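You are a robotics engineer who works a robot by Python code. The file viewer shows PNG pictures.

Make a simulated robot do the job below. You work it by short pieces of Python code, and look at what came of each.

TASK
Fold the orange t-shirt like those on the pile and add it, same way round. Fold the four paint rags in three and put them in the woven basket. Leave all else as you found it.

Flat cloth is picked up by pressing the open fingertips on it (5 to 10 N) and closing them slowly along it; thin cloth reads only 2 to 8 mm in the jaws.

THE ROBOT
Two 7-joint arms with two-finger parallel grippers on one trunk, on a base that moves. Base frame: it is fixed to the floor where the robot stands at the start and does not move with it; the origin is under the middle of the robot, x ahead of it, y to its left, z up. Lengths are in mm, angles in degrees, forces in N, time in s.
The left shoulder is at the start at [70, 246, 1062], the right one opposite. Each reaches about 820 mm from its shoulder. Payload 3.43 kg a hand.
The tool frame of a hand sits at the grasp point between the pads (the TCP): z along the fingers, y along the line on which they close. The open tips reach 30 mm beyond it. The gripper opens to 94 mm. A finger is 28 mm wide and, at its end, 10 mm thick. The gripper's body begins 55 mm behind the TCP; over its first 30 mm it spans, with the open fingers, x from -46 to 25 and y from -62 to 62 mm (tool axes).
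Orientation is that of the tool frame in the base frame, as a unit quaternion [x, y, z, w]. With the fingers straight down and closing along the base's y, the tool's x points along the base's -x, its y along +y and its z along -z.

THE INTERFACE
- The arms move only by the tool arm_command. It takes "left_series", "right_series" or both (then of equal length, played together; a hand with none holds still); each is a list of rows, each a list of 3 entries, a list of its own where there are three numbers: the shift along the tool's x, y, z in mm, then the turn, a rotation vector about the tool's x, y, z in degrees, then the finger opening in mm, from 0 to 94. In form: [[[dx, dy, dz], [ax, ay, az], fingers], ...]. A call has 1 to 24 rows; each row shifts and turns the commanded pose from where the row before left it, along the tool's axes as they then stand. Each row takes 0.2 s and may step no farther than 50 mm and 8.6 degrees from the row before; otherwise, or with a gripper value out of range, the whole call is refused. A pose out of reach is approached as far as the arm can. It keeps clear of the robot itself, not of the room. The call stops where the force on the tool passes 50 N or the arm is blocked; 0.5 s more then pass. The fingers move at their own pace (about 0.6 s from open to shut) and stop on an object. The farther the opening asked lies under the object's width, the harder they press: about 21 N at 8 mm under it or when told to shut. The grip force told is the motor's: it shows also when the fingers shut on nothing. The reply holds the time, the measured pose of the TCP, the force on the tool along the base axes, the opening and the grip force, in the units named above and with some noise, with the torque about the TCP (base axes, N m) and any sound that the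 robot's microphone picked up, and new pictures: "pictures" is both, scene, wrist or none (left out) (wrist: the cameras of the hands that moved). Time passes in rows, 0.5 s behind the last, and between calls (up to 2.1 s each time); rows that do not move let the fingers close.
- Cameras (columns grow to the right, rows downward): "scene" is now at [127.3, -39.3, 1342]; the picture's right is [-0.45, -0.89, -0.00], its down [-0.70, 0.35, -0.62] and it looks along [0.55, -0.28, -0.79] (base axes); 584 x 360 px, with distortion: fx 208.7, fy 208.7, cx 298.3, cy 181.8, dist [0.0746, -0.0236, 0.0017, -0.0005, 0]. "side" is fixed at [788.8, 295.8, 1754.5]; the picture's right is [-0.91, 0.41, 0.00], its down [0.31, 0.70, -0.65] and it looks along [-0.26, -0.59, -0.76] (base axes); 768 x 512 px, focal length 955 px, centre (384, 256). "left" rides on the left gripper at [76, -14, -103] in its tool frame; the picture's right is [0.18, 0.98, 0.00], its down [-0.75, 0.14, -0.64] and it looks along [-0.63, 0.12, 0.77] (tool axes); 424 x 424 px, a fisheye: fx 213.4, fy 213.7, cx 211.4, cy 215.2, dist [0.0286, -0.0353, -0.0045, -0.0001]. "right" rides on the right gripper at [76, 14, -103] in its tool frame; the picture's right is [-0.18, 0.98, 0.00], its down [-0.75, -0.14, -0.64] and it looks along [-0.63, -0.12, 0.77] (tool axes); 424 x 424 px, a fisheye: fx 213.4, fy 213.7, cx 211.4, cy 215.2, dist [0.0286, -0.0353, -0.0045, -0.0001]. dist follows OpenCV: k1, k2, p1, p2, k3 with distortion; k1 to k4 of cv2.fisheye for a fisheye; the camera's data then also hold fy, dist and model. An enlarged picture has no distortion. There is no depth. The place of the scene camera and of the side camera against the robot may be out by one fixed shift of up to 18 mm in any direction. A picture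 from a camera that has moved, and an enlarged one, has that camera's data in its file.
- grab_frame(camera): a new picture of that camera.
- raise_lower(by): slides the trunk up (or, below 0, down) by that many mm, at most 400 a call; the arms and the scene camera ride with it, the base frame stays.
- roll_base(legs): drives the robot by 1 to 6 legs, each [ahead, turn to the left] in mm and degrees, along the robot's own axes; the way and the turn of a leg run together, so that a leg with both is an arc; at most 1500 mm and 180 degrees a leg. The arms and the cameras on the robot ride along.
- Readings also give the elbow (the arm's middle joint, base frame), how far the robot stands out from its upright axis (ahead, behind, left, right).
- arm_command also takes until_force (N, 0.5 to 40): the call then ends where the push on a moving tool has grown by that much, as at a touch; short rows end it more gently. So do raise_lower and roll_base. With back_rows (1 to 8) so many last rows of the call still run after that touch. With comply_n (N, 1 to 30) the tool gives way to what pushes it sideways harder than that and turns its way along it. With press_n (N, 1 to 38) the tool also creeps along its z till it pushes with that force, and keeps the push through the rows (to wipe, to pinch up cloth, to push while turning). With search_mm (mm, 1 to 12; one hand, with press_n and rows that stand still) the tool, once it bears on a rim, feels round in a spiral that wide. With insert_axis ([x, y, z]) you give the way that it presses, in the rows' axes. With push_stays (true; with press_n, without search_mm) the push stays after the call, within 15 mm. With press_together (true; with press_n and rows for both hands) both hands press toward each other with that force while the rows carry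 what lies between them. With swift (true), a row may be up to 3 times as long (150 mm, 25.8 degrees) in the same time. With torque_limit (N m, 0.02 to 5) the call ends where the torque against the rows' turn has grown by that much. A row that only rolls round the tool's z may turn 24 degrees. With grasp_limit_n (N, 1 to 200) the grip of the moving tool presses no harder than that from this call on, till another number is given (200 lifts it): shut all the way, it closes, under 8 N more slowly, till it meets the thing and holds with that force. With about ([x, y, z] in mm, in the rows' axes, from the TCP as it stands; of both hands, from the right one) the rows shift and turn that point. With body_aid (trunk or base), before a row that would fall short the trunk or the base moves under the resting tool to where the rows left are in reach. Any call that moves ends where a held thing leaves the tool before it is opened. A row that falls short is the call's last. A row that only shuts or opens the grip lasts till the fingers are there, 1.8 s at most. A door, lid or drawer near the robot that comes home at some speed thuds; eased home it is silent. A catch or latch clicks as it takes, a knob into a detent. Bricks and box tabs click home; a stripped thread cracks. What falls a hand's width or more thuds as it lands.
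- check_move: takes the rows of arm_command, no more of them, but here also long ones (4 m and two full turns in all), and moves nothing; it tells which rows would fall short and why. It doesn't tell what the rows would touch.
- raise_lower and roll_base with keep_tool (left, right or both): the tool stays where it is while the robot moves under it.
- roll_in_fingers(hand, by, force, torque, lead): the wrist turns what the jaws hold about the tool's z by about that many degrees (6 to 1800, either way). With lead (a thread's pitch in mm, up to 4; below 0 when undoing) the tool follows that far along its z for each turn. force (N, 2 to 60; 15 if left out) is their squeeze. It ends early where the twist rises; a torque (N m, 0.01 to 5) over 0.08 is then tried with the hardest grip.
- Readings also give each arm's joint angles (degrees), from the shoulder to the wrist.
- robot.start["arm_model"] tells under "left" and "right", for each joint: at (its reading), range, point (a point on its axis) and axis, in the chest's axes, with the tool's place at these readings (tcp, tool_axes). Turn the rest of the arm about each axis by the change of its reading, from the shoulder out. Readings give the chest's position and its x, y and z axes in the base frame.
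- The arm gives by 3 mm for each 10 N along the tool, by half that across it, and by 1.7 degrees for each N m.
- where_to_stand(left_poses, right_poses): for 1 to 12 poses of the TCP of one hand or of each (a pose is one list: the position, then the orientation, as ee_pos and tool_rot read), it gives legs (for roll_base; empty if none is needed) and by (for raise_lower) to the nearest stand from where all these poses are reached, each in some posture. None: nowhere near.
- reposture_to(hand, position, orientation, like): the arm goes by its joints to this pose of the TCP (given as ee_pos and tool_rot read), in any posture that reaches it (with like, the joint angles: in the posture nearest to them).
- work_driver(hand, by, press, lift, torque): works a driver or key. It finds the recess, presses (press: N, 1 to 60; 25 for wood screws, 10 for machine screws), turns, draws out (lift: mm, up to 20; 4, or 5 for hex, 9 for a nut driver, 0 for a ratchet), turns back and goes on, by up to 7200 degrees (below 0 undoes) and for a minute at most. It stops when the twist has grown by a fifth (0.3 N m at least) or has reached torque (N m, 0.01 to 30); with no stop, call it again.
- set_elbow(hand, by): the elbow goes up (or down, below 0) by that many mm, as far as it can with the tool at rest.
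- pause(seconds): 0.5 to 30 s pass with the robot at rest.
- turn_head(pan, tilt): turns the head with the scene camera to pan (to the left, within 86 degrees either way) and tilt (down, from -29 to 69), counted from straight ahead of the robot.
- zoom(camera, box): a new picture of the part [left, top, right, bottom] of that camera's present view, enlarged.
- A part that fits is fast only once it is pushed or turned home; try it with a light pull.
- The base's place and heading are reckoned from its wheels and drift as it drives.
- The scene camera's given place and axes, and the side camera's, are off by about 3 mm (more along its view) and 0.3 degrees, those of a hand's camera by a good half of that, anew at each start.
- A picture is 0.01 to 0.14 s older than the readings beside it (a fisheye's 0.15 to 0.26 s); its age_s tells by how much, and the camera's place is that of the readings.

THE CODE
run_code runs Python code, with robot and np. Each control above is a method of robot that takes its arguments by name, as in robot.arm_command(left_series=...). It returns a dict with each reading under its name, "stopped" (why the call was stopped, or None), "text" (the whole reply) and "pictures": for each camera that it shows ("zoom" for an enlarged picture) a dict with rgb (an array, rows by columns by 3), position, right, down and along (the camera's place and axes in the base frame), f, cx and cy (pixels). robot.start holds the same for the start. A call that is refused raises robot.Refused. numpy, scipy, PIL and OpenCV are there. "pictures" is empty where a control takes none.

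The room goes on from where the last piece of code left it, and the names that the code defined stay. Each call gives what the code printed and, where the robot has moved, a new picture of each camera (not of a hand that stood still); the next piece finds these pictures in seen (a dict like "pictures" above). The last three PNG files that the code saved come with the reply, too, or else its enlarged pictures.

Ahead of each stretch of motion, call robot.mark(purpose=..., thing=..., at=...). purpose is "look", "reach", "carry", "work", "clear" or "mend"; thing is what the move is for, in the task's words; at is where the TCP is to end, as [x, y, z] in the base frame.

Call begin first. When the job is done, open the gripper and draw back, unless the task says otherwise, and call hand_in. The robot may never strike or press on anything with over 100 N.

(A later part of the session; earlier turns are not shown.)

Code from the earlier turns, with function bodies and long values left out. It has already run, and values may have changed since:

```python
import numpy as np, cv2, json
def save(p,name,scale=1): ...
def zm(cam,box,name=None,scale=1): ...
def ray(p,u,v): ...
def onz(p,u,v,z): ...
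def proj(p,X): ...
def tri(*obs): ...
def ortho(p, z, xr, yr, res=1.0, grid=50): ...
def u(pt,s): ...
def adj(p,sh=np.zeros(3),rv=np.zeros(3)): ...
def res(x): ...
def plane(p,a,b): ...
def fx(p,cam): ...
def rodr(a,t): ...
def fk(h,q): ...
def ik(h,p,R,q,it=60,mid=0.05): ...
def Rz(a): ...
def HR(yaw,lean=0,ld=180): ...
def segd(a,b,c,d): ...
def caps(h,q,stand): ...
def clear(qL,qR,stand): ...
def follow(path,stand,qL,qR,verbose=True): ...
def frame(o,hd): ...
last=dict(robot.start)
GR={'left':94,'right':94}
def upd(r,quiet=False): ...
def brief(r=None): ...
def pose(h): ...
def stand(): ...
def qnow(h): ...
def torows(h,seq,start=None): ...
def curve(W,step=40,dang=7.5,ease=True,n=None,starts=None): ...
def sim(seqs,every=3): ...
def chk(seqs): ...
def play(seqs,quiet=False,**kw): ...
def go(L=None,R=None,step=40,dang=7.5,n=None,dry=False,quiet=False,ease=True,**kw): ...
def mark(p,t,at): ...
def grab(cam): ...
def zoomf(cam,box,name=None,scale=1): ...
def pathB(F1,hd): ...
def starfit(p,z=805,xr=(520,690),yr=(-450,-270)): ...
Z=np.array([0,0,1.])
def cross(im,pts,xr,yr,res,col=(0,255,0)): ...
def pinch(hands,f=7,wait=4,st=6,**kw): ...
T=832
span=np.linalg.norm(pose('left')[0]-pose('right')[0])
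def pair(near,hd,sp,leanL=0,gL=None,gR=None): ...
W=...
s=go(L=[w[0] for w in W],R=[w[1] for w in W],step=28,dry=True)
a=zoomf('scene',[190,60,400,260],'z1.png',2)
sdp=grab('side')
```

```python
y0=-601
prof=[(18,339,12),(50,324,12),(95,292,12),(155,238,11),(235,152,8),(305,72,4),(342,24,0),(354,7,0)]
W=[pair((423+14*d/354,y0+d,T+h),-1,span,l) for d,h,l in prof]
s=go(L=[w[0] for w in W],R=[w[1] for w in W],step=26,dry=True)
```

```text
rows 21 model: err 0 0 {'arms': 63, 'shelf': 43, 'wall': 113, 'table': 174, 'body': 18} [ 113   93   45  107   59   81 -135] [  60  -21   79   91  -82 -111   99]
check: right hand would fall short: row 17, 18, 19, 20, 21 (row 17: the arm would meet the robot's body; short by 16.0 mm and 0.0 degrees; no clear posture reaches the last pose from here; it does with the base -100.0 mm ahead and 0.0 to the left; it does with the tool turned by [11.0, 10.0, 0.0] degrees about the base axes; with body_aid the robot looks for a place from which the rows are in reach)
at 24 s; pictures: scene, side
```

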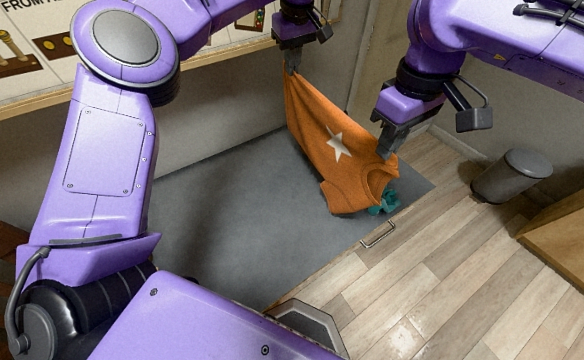

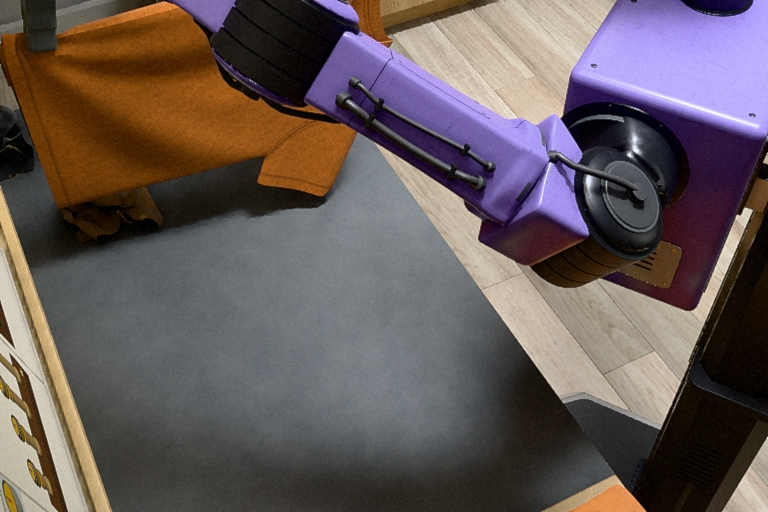

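```python
def variant(dx,hd,lR,ldR):
    W=[]
    for d,h,l in prof:
        f=d/354; hh=hd*min(1,0.3+f*1.5)
        a,b=pair((423+dx*f,y0+d,T+h),hh,span,l)
        RR=HR(hh,lR*min(1,f*1.3),ldR); tip=b[0]-Z*20
        W.append((a,(tip-RR[:,2]*20,RR,None)))
    return go(L=[w[0] for w in W],R=[w[1] for w in W],step=26,dry=True)
for v in [(50,-6,0,0),(50,-6,8,-45),(35,-4,12,-45),(65,-8,0,0),(65,-8,8,-45)]:
    print(v); variant(*v)
```

```text
(50, -6, 0, 0)
rows 21 model: err 0 26 {'arms': 71, 'shelf': 22, 'wall': 79, 'table': 96, 'body': 16} [ 115   81   39   96   70   75 -140] [  34  -21   94   84  -96 -134  100]
check: right hand would fall short: row 18, 19, 20, 21 (row 18: the arm would meet the robot's body; short by 11.0 mm and 0.0 degrees; no clear posture reaches the last pose from here; it does with the base -100.0 mm ahead and 0.0 to the left and the trunk moved by -150.0; it does with the tool turned by [15.0, -2.0, 0.0] degrees about the base axes; with body_aid the robot looks for a place from which the rows are in reach)
(50, -6, 8, -45)
rows 21 model: err 0 27 {'arms': 95, 'shelf': 22, 'wall': 79, 'table': 116, 'body': 36} [ 115   81   39   96   70   75 -140] [  42  -20   93   81  -86 -126   96]
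check: right hand would fall short: row 19, 20, 21 (row 19: the arm would meet the robot's body; short by 17.0 mm and 0.0 degrees; no clear posture reaches the last pose from here; it does with the tool turned by [15.0, -2.0, -2.0] degrees about the base axes; with body_aid the robot looks for a place from which the rows are in reach)
(35, -4, 12, -45)
rows 21 model: err 0 2 {'arms': 103, 'shelf': 31, 'wall': 93, 'table': 133, 'body': 37} [ 115   86   41  101   65   77 -138] [  47  -21   90   81  -79 -120   93]
check: right hand would fall short: row 19, 20, 21 (row 19: the arm would meet the robot's body; short by 4.0 mm and 0.0 degrees; no clear posture reaches the last pose from here; it does with the base -100.0 mm ahead and 0.0 to the left and the trunk moved by -150.0; it does with the tool turned by [15.0, -1.0, -2.0] degrees about the base axes; with body_aid the robot looks for a place from which the rows are in reach)
(65, -8, 0, 0)
rows 21 model: err 0 43 {'arms': 77, 'shelf': 14, 'wall': 64, 'table': 108, 'body': 29} [ 114   76   39   92   75   72 -143] [  40  -20   92   82  -94 -128  100]
check: right hand would fall short: row 18, 19, 20, 21 (row 18: the arm would meet the robot's body; short by 9.0 mm and 0.0 degrees; no clear posture reaches the last pose from here; it does with the tool turned by [15.0, -2.0, 0.0] degrees about the base axes; with body_aid the robot looks for a place from which the rows are in reach)
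(65, -8, 8, -45)
rows 21 model: err 0 44 {'arms': 101, 'shelf': 14, 'wall': 64, 'table': 117, 'body': 42} [ 114   76   39   92   75   72 -143] [  42  -21   95   77  -87 -126   97]
check: right hand would fall short: row 18, 19, 20, 21 (row 18: the arm would meet the robot's body; short by 5.0 mm and 0.0 degrees; no clear posture reaches the last pose from here; it does with the tool turned by [15.0, -2.0, -2.0] degrees about the base axes; with body_aid the robot looks for a place from which the rows are in reach)
at 24 s; pictures: scene, side
```

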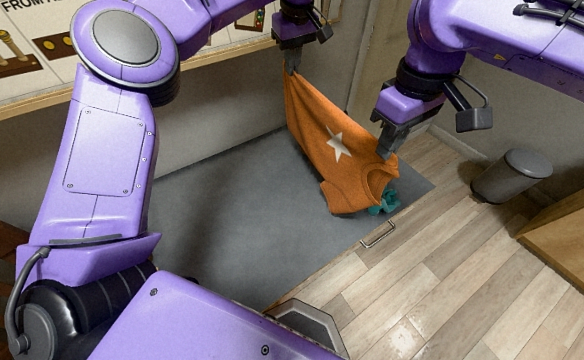

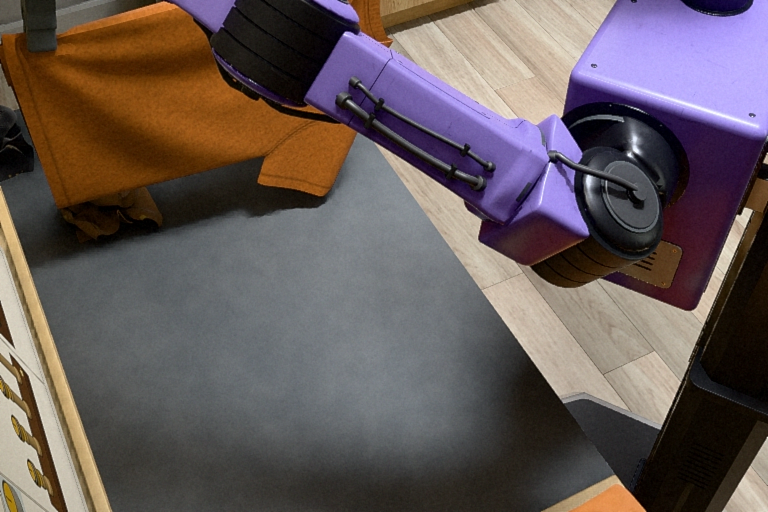

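```python
for v in [(25,-3,15,-90),(25,-3,19,-80)]:
    print(v); s=variant(*v)
for ln in(0,10,15):
    seq=[s['right'][k] for k in (5,10,15,20)]+[(np.array([510,-570,T+40]),HR(-3),0),(np.array([510,-430,T+130]),HR(-3),0),(np.array([520,-280,T+15]),HR(-3,ln,-90),0)]
    print(ln,robot.check_move(right_series=torows('right',seq))['text'])
```

```text
(25, -3, 15, -90)
rows 21 model: err 0 0 {'arms': 112, 'shelf': 37, 'wall': 103, 'table': 167, 'body': 37} [ 114   88   42  103   62   79 -136] [ 78 -18  72  93 -74 -75  82]
check: every row is in reach
(25, -3, 19, -80)
rows 21 model: err 0 0 {'arms': 127, 'shelf': 36, 'wall': 103, 'table': 163, 'body': 46} [ 114   88   42  103   62   79 -136] [ 77 -17  72  91 -68 -73  76]
check: every row is in reach
0 right hand would fall short: row 7 (row 7: the arm would meet the robot's body; short by 49.0 mm and 0.0 degrees; no clear posture reaches the last pose from here; it does with the tool turned by [15.0, -1.0, 0.0] degrees about the base axes; with body_aid the robot looks for a place from which the rows are in reach)
10 right hand would fall short: row 7 (row 7: the arm would meet the robot's body; short by 22.0 mm and 1.0 degrees; the last pose is in reach with the trunk moved by -100.0 mm; with body_aid the robot looks for a place from which the rows are in reach)
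15 every row is in reach
at 24 s; pictures: scene, side
```

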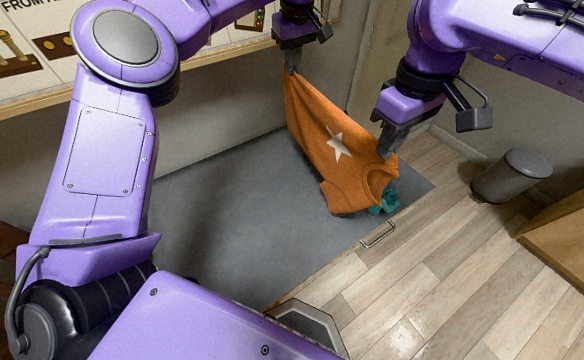

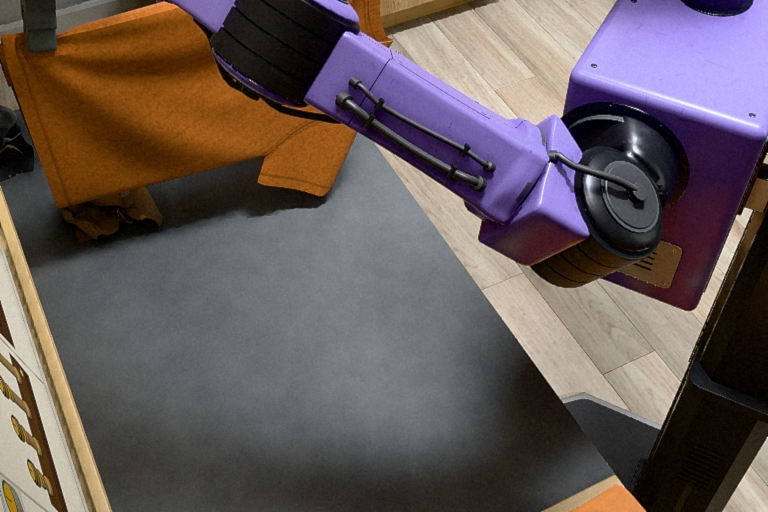

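```python
s=variant(25,-3,15,-90)
mark('work','orange t-shirt',s['right'][-1][0])
r=play(s)
def top(p,xr=(350,950),yr=(-700,-100),z=805,res=1.0,grid=50): return ortho(p,z,xr,yr,res,grid)
save(np.hstack([top(grab('scene')),top(grab('side'))]),'o1.png')
```

```text
rows 21 model: err 0 0 {'arms': 112, 'shelf': 37, 'wall': 103, 'table': 167, 'body': 37} [ 114   88   42  103   62   79 -136] [ 78 -18  72  93 -74 -75  82]
check: every row is in reach
t=28.4 stopped=None
  l p=[801.0, -265.5, 840.8] F=[0.0, -0.9, 1.7] grip=3.7 gf=20
  r p=[449.2, -251.1, 840.1] F=[-0.3, -0.9, 2.5] grip=4.0 gf=21
  left joints allow a turn about the tool's z of: [40.0, -300.0]
  right joints allow a turn about the tool's z of: [90.0, -260.0]
at 28 s; pictures: scene, right, left, side, o1.png
```

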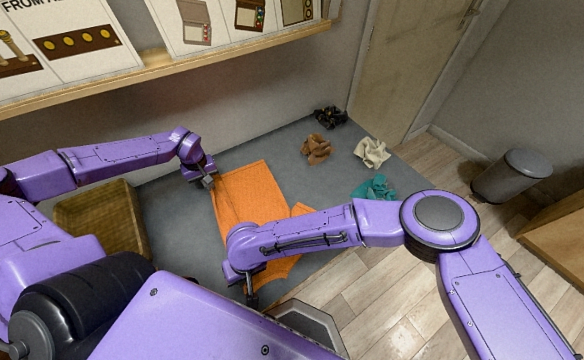

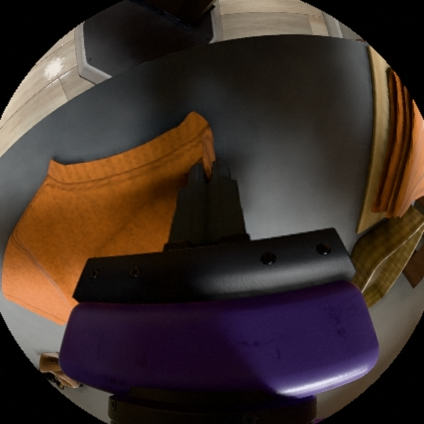

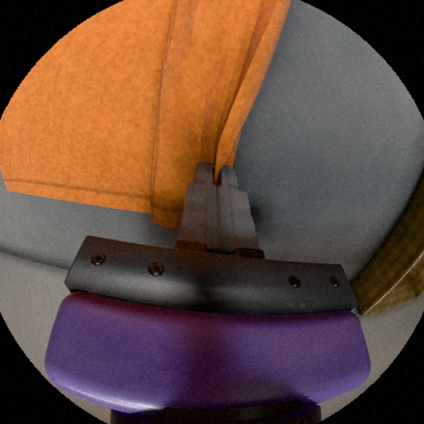

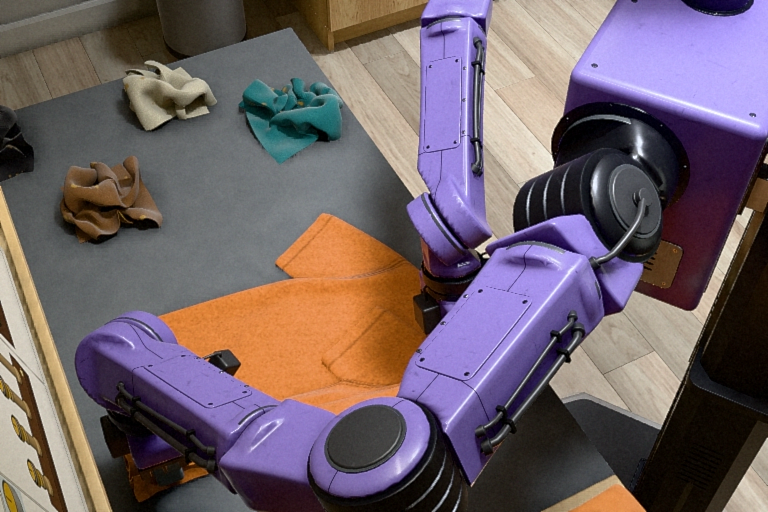

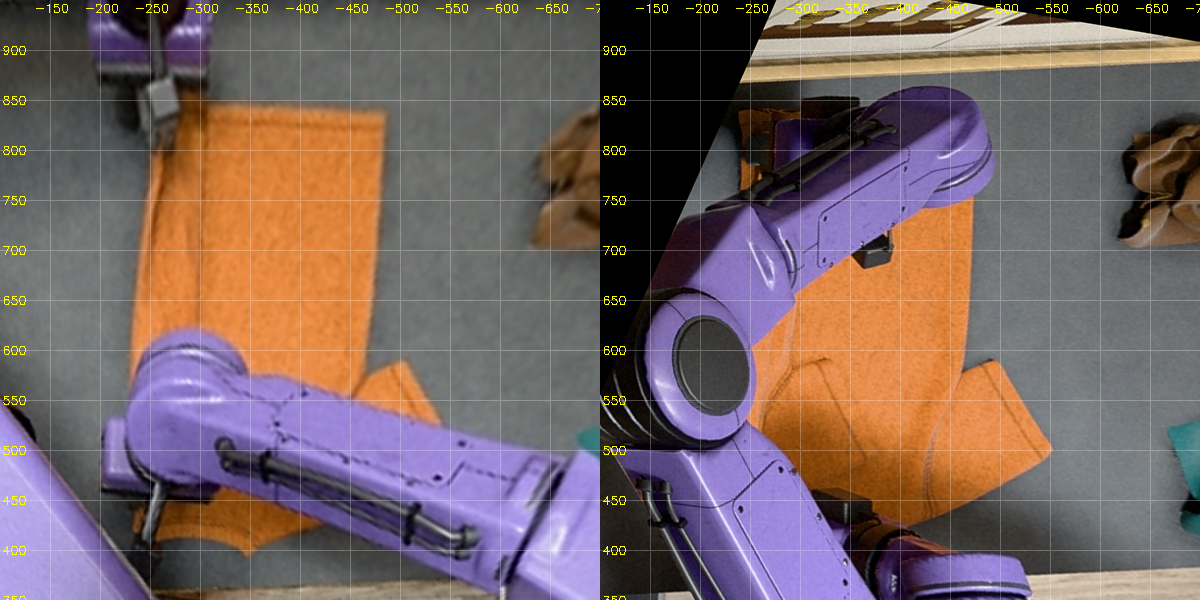

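```python
(pl,Rl),(pr,Rr)=pose('left'),pose('right')
mark('clear','orange t-shirt',pr+Z*50)
r=go(L=[(pl+[0,2,3],Rl,16),(pl+[0,5,8],Rl,32)],R=[(pr+[0,2,3],Rr,16),(pr+[0,5,8],Rr,32)],n=3,ease=False,quiet=True,pictures='none')
mark('reach','orange t-shirt',(515,-520,T))
r=go(L=[(pl+[-3,5,50],Rl,34),((790,-370,T+75),HR(-3,10,150),36),((805,-462,T+50),HR(-3,8,150),36)],R=[(pr+[0,-3,50],Rr,34),((480,-380,T+80),HR(-3),36),((505,-515,T+55),HR(-3),36)],step=40)
print(clear(qnow('left'),qnow('right'),stand()))
save(np.hstack([top(zoomf('scene',[170,130,370,310]),res=.8),top(grab('side'),res=.8)]),'o1.png')
Lp=grab('left'); Rp=grab('right')
save(np.hstack([top(Lp,(600,900),(-550,-200),804,.5,20),top(Rp,(350,650),(-600,-250),804,.5,20)]),'o2.png')
```

```text
t=31.0 stopped=None
  l p=[797.9, -260.7, 892.7] F=[-0.6, -0.2, -0.3] grip=34.7 gf=0
  r p=[449.2, -250.2, 874.6] F=[-0.7, 0.2, 0.5] grip=34.7 gf=0
  right hand out of reach, approached as far as the arm can: row 2 (row 2: the arm would meet the robot's body; short by 18.0 mm and 1.0 degrees)
  left joints allow a turn about the tool's z of: [30.0, -340.0]
  right joints allow a turn about the tool's z of: [0.0, -260.0]
  !! left is off the aim by 201.7
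  !! right is off the aim by 270.9
{'arms': 90, 'shelf': 61, 'wall': 107, 'table': 203, 'body': 49}
at 31 s; pictures: scene, right, left, side, o1.png, o2.png
```

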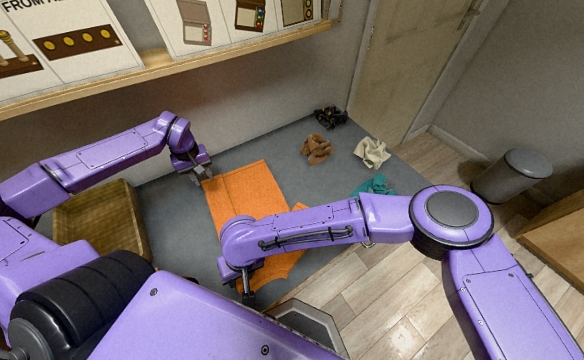

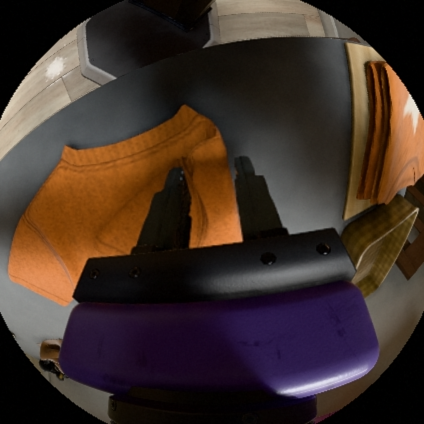

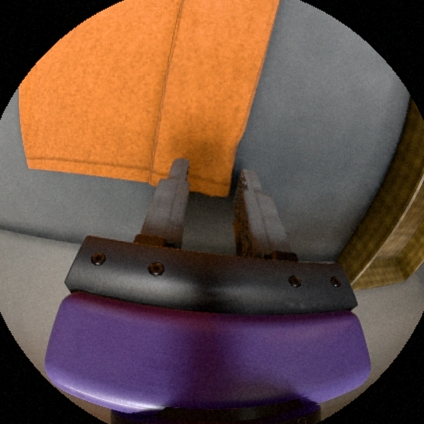

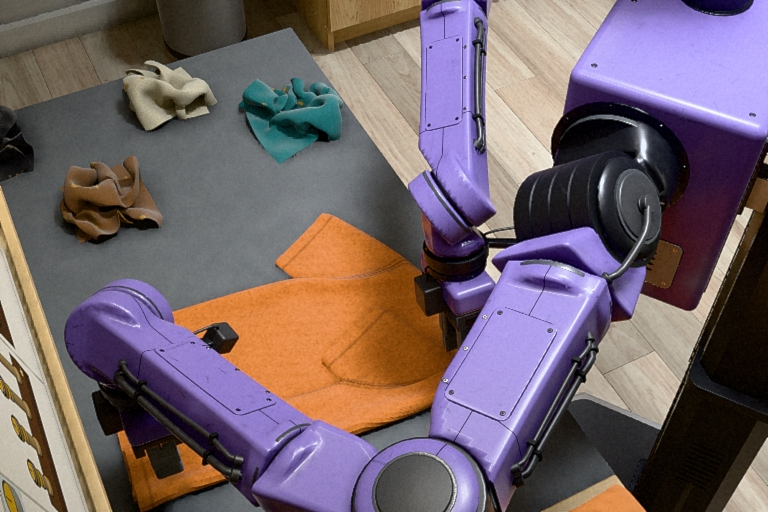

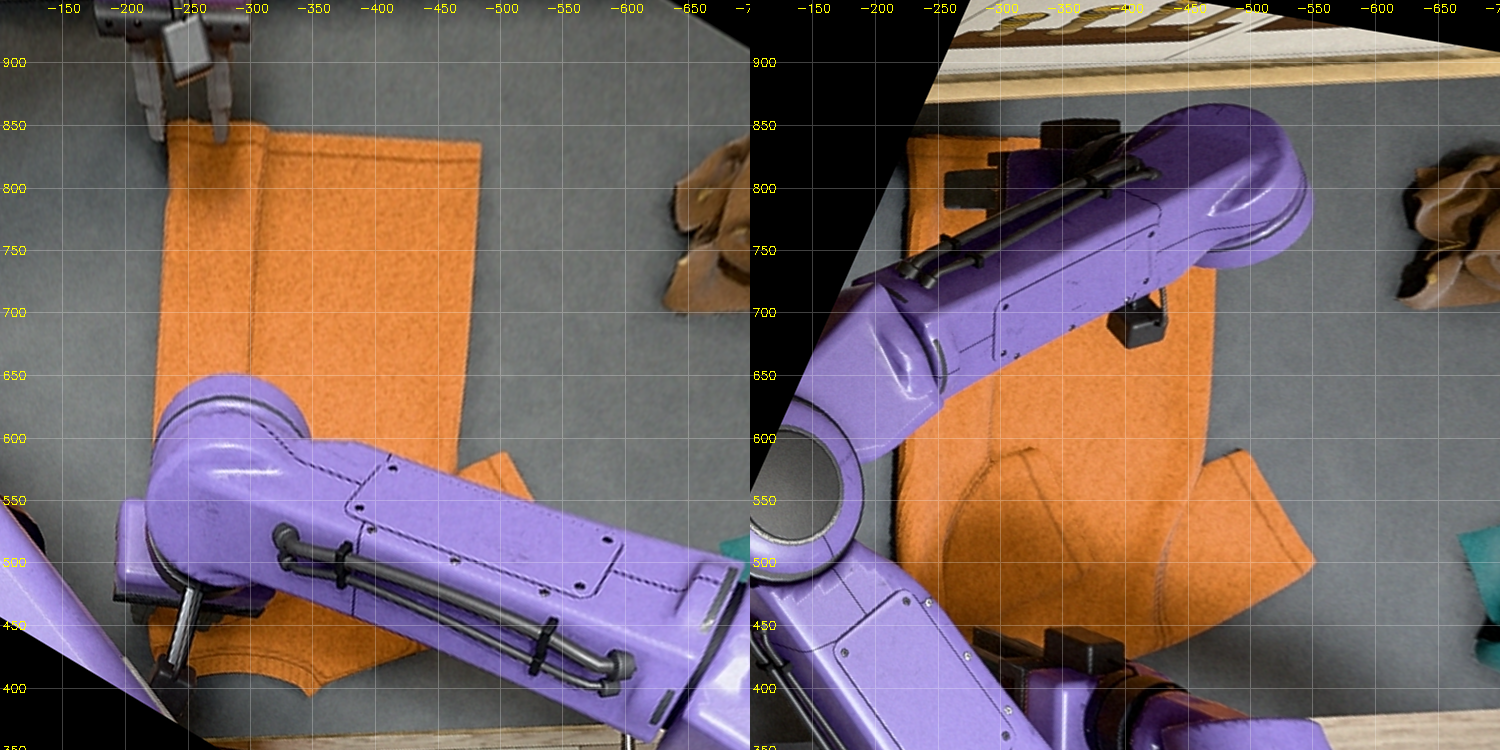

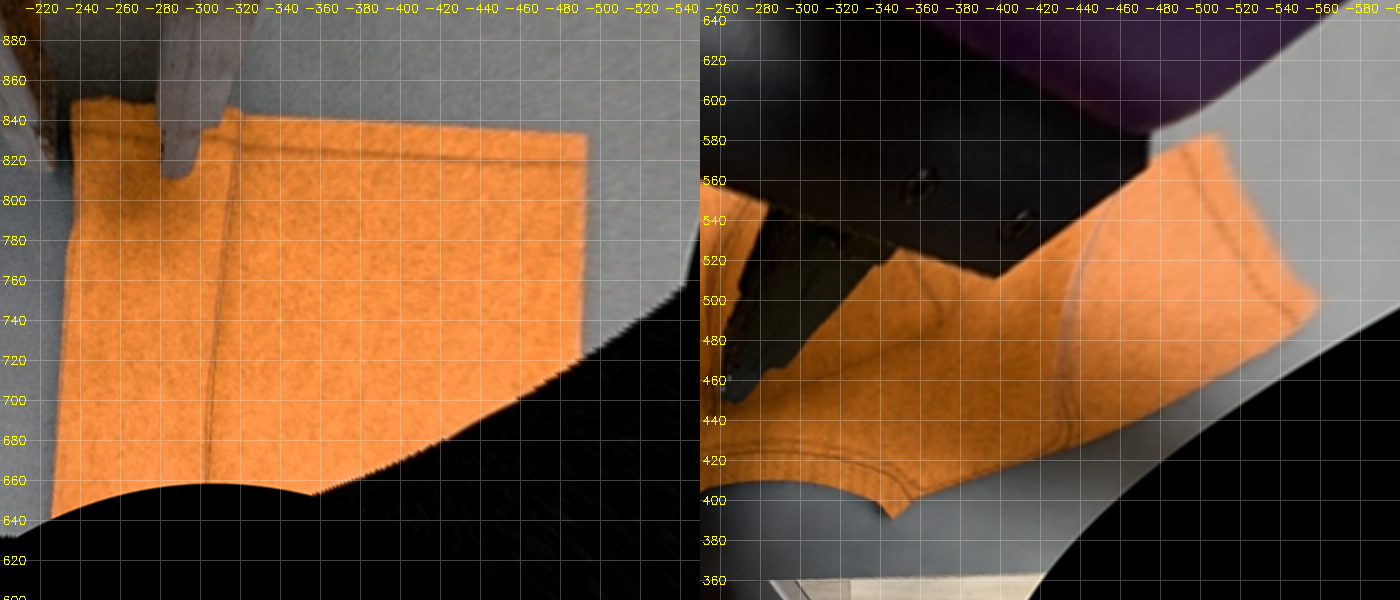

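```python
def precheck(seqs,verbose=False):
    n=len(next(iter(seqs.values())))
    idx=list(range(n)) if n<=24 else sorted(set(np.linspace(0,n-1,24).round().astype(int)))
    t=robot.check_move(**{h+'_series':torows(h,[s[i] for i in idx]) for h,s in seqs.items()})['text']
    if not t.startswith('every row is in reach'): raise RuntimeError('NOT RUN: '+t)
def play(seqs,quiet=False,check=True,**kw):
    if check: precheck(seqs)
    n=len(next(iter(seqs.values()))); rows={h:torows(h,s) for h,s in seqs.items()}
    nc=int(np.ceil(n/24)); m=int(np.ceil(n/nc)); bad=False
    for a in range(0,n,m):
        r=robot.arm_command(**{h+'_series':rows[h][a:a+m] for h in rows},**kw)
        for h in rows: GR[h]=rows[h][min(a+m,n)-1][2]
        upd(r,True)
        bad=bool(r['stopped']) or 'out of reach' in r['text']
        if bad: break
    if not quiet or bad: brief(r)
    if bad and 'until_force' not in kw: raise RuntimeError('move ended early')
    for h,s in seqs.items():
        e=np.linalg.norm(pose(h)[0]-s[-1][0])
        if e>6 and 'until_force' not in kw: print('  !!',h,'is off the aim by',round(e,1))
    return r
def brief(r=None):
    r=r or last
    s='t=%.1f stopped=%s'%(last['clock'],r.get('stopped'))
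    for h in('left','right'):
        s+='\n  %s p=%s F=%s grip=%.1f gf=%.0f'%(h[0],last[h+'_ee_pos'],last[h+'_contact_force'],last[h+'_grip_width'],last[h+'_gripper_force'])
    known=('clock','left_','right_','trunk travel','robot x','stands out','chest ','head pan','left joints allow','right joints allow')
    ex=[l for l in r['text'].split('\n') if l.strip() and not l.startswith(known)]
    print(s,*ex,sep='\n  ')
GR['left']=GR['right']=34
(pl,Rl),(pr,Rr)=pose('left'),pose('right')
mark('reach','orange t-shirt',(515,-520,T))
r=go(L=[((797,-360,T+65),HR(-3,6,150),36),((803,-467,T+50),HR(-3,8,150),36)],R=[((470,-370,T+60),HR(-3,12,-90),36),((505,-515,T+55),HR(-3),36)],step=40)
print(clear(qnow('left'),qnow('right'),stand()))
save(np.hstack([top(zoomf('scene',[170,130,370,310]),res=.8),top(grab('side'),res=.8)]),'o1.png')
Lp=grab('left'); Rp=grab('right')
save(np.hstack([top(Lp,(600,900),(-550,-200),804,.5,20),top(Rp,(350,650),(-600,-200),804,.5,20)]),'o2.png')
```

```text
t=33.3 stopped=None
  l p=[802.7, -468.0, 882.0] F=[-0.3, 0.5, 0.0] grip=34.7 gf=0
  r p=[504.0, -515.1, 886.2] F=[-0.5, 0.4, 0.4] grip=34.7 gf=0
{'arms': 139, 'shelf': 64, 'wall': 120, 'table': 216, 'body': 178}
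at 33 s; pictures: scene, right, left, side, o1.png, o2.png
```

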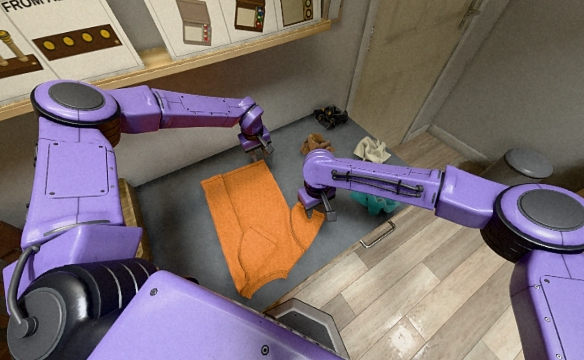

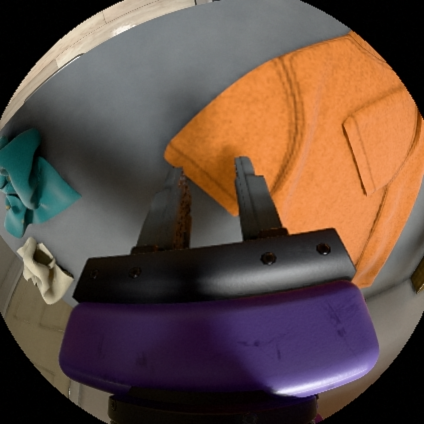

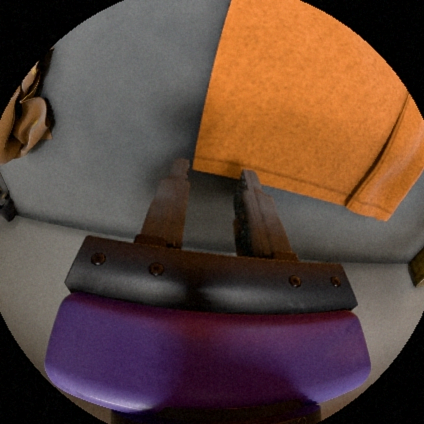

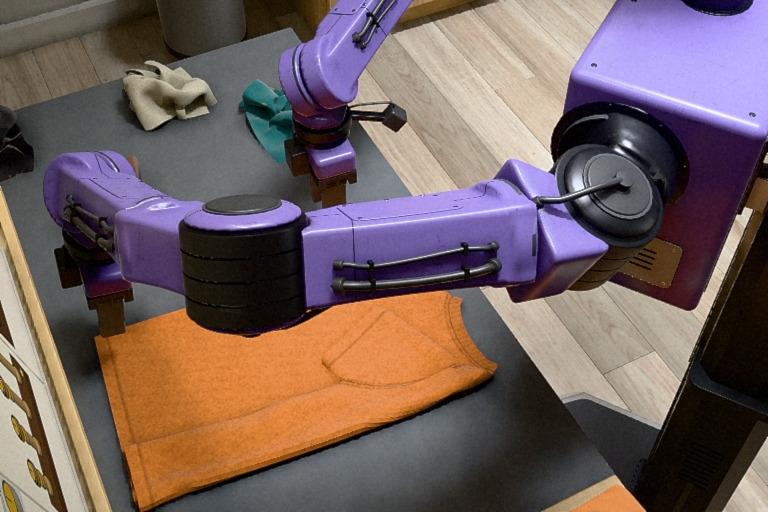

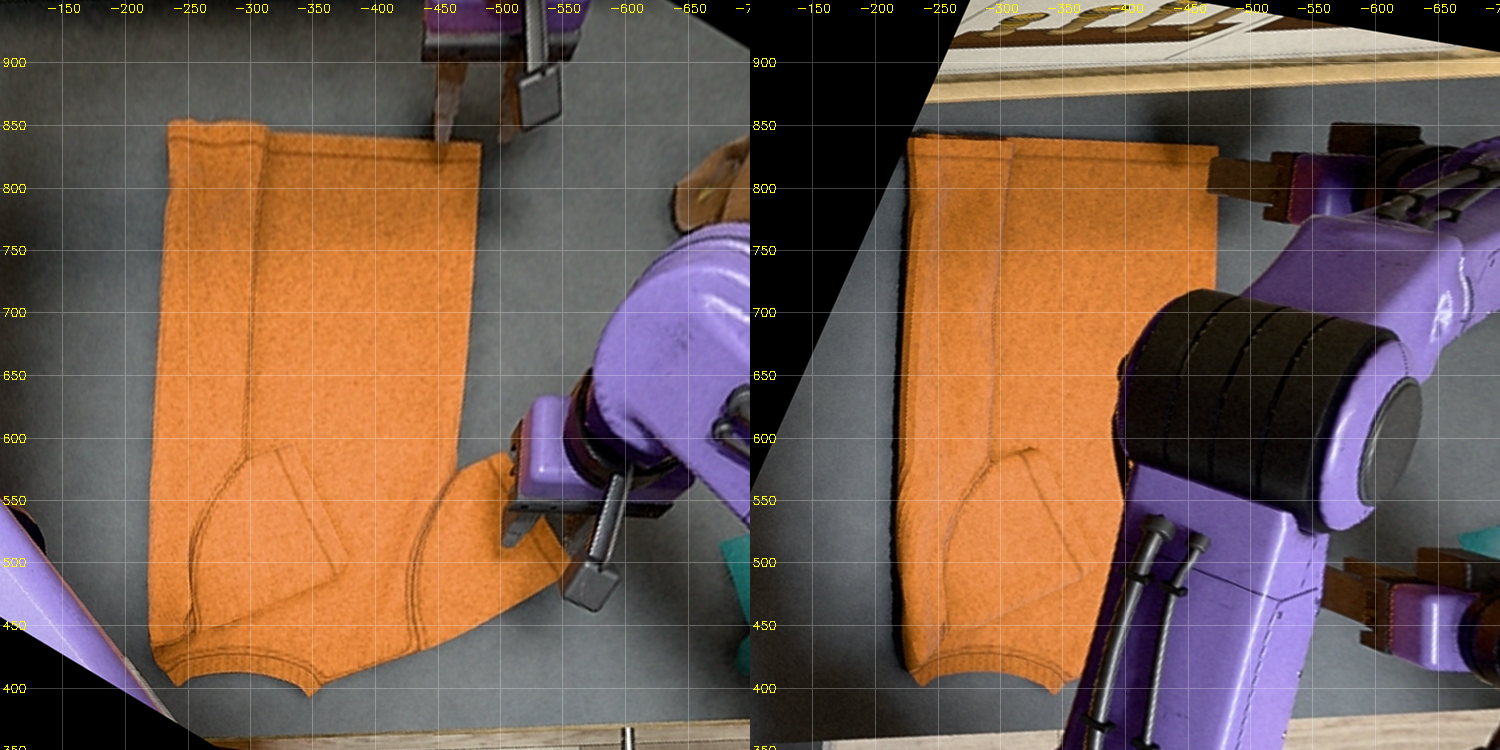

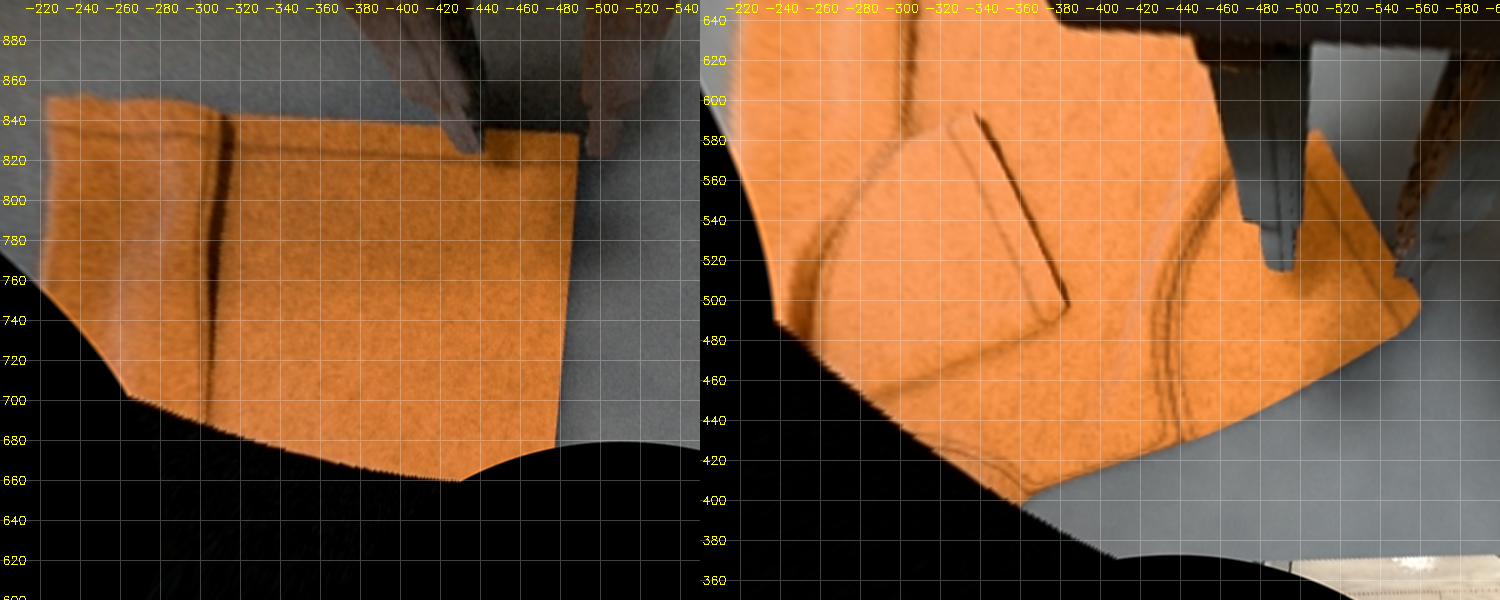

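```python
mark('reach','orange t-shirt',pose('right')[0])
r=upd(robot.roll_base(legs=[[0,19]],keep_tool='both'))
print(last['robot x, y, heading'],last['left_elbow'],last['right_elbow'],clear(qnow('left'),qnow('right'),stand()))
Lp=grab('left'); Rp=grab('right')
save(np.hstack([top(Lp,(600,900),(-550,-200),804,.5,20),top(Rp,(350,650),(-600,-200),804,.5,20)]),'o2.png')
save(np.hstack([top(grab('scene'),res=.8),top(grab('side'),res=.8)]),'o1.png')
```

```text
t=37.2 stopped=None
  l p=[802.8, -468.2, 881.9] F=[0.0, 0.4, -0.8] grip=34.7 gf=0
  r p=[504.1, -515.4, 886.2] F=[0.0, -0.4, 0.3] grip=34.7 gf=0
[174.6, -232.5, -34.1] [637.0, -176.0, 1191.0] [261.0, -708.0, 1204.0] {'arms': 138, 'shelf': 84, 'wall': 120, 'table': 215, 'body': 189}
at 37 s; pictures: scene, side, o2.png, o1.png
```

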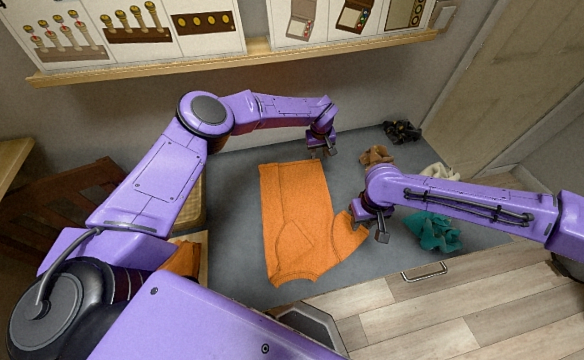

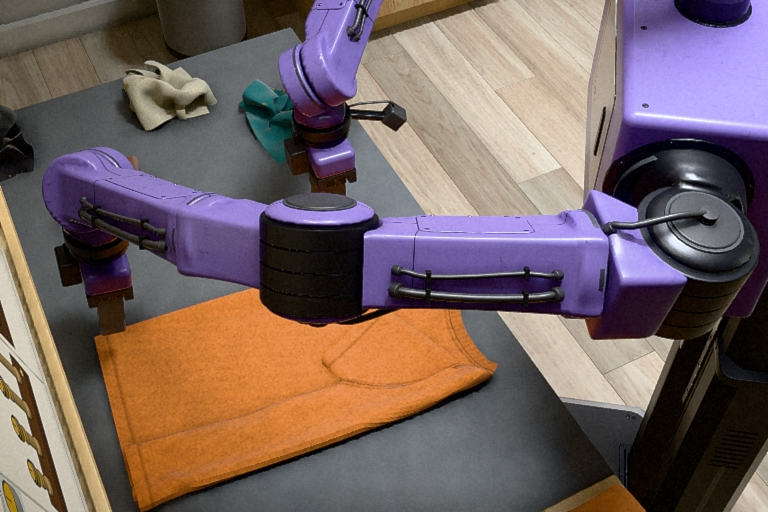

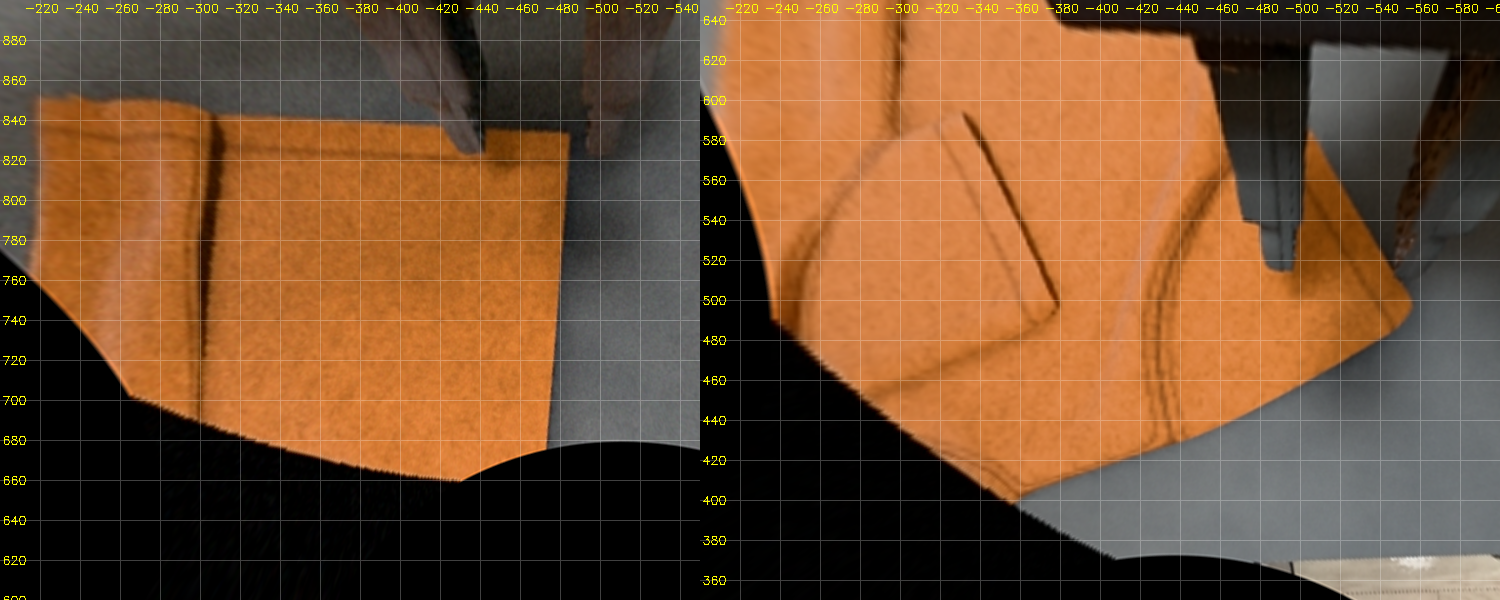

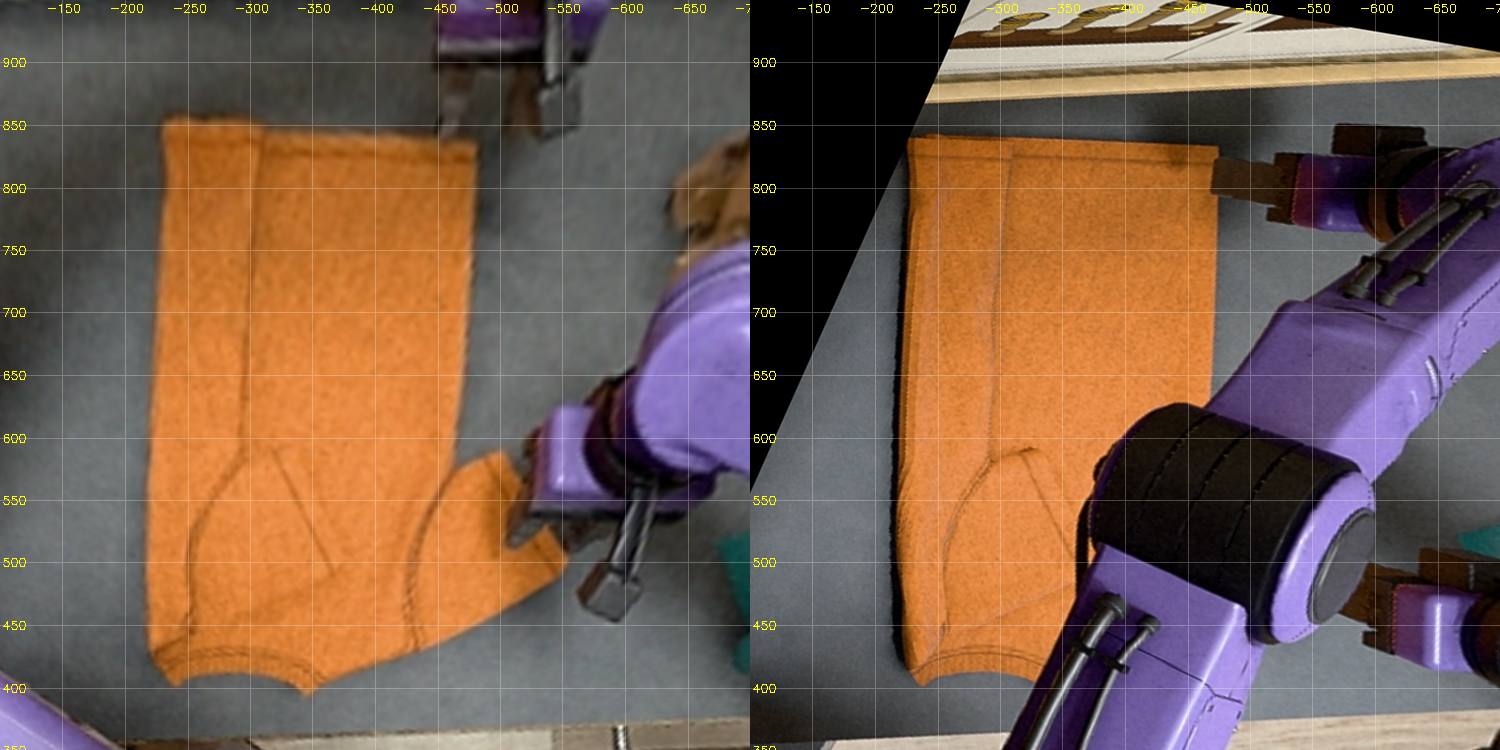

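```python
mark('reach','orange t-shirt',(502,-526,T))
r=go(L=[((806,-458,T+7),HR(-3),37)],R=[((502,-526,T+7),HR(-3),37)],step=22,quiet=True,pictures='none')
r=pinch(['left','right'],wait=3)
Lp=grab('left'); Rp=grab('right')
save(np.hstack([top(Lp,(600,900),(-550,-200),804,.5,20),top(Rp,(350,650),(-600,-200),804,.5,20)]),'o2.png')
save(np.hstack([top(zoomf('scene',[220,130,400,310]),res=.8),top(grab('side'),res=.8)]),'o1.png')
```

```text
t=51.5 stopped=None
  l p=[805.3, -457.2, 832.7] F=[0.2, 2.1, 7.4] grip=4.7 gf=21
  r p=[501.7, -525.5, 831.6] F=[0.1, -0.7, 6.8] grip=2.5 gf=6
at 52 s; pictures: scene, right, left, side, o2.png, o1.png
```

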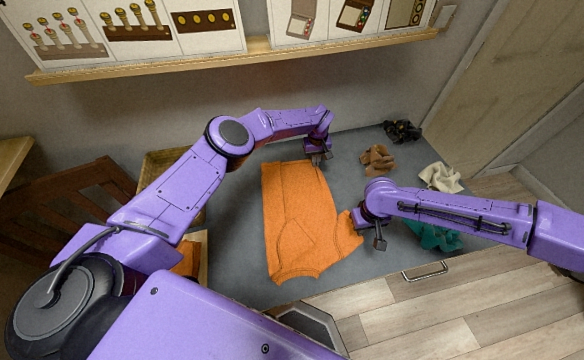

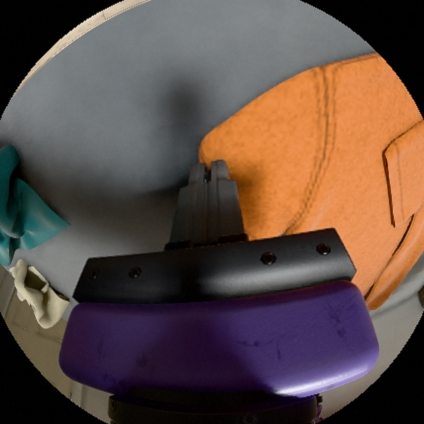

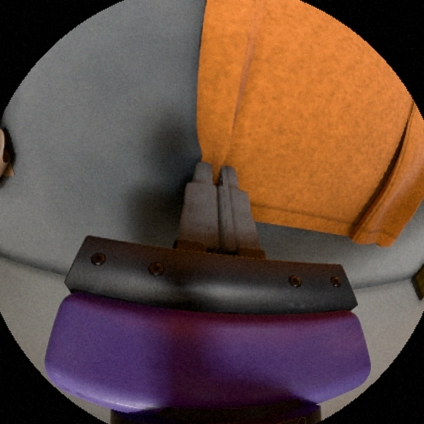

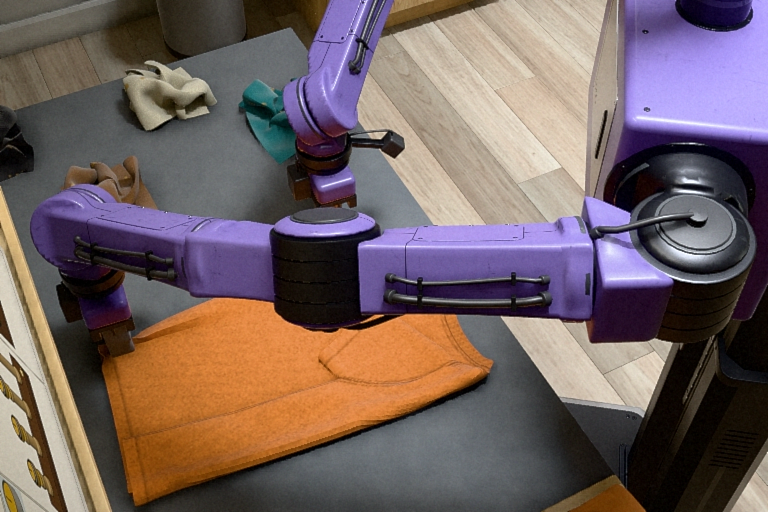

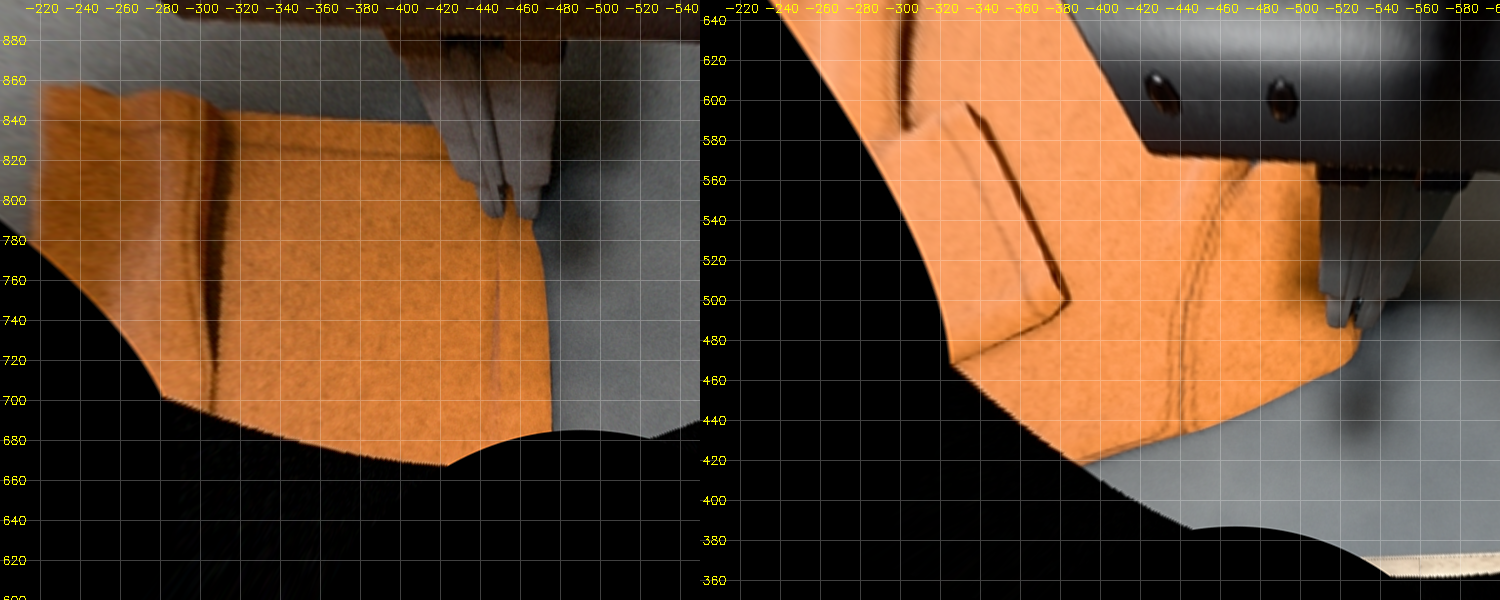

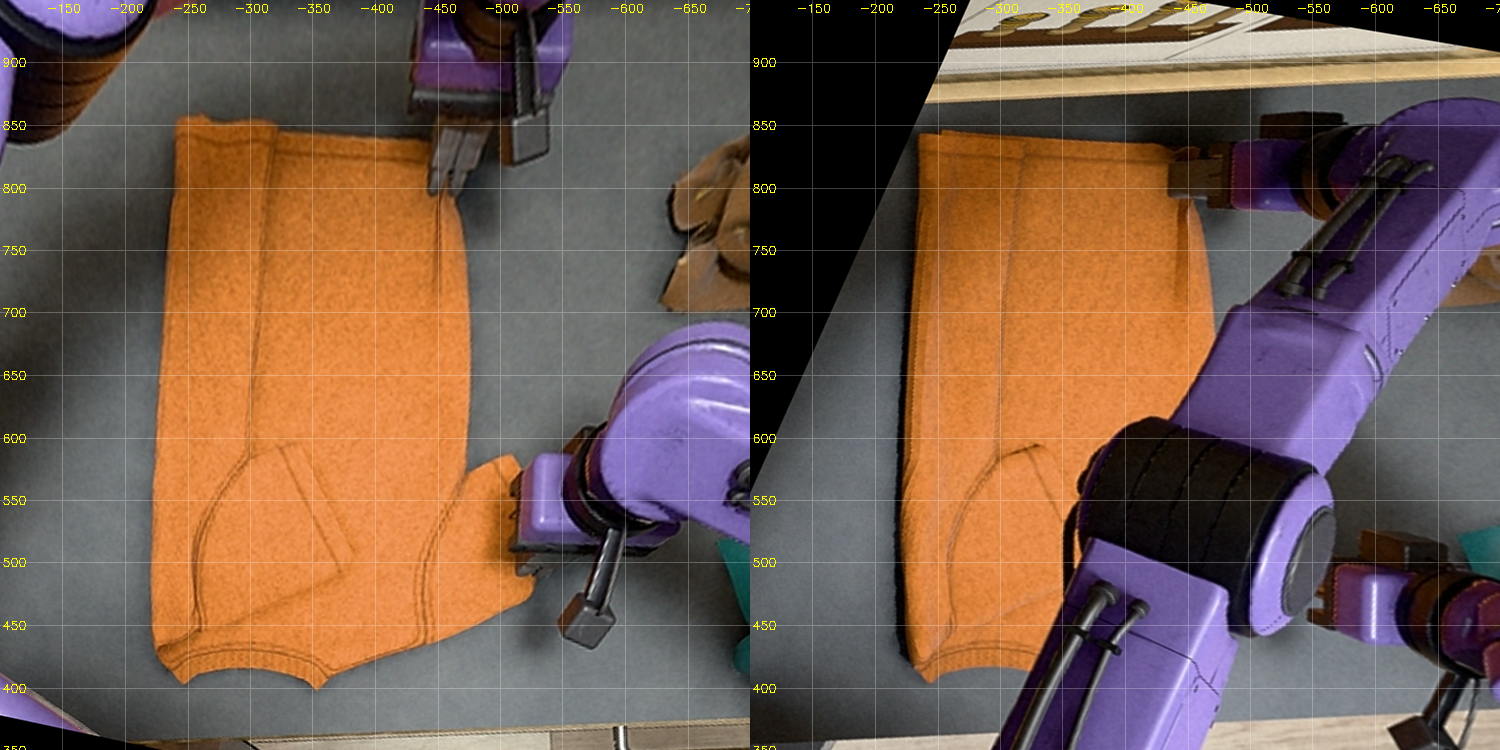

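```python
r=robot.zoom(camera='right',box=[170,120,250,200]); save(r['pictures']['zoom'],'z1.png',2); print(r['text'])
r=robot.zoom(camera='left',box=[175,120,255,200]); save(r['pictures']['zoom'],'z2.png',2)
print(r.keys())
```

```text
4.84 times; it has an f, cx and cy of its own
dict_keys(['stopped', 'text', '4.83 times; it has an f, cx and cy of its own', 'pictures'])
at 52 s; pictures: z1.png, z2.png
```

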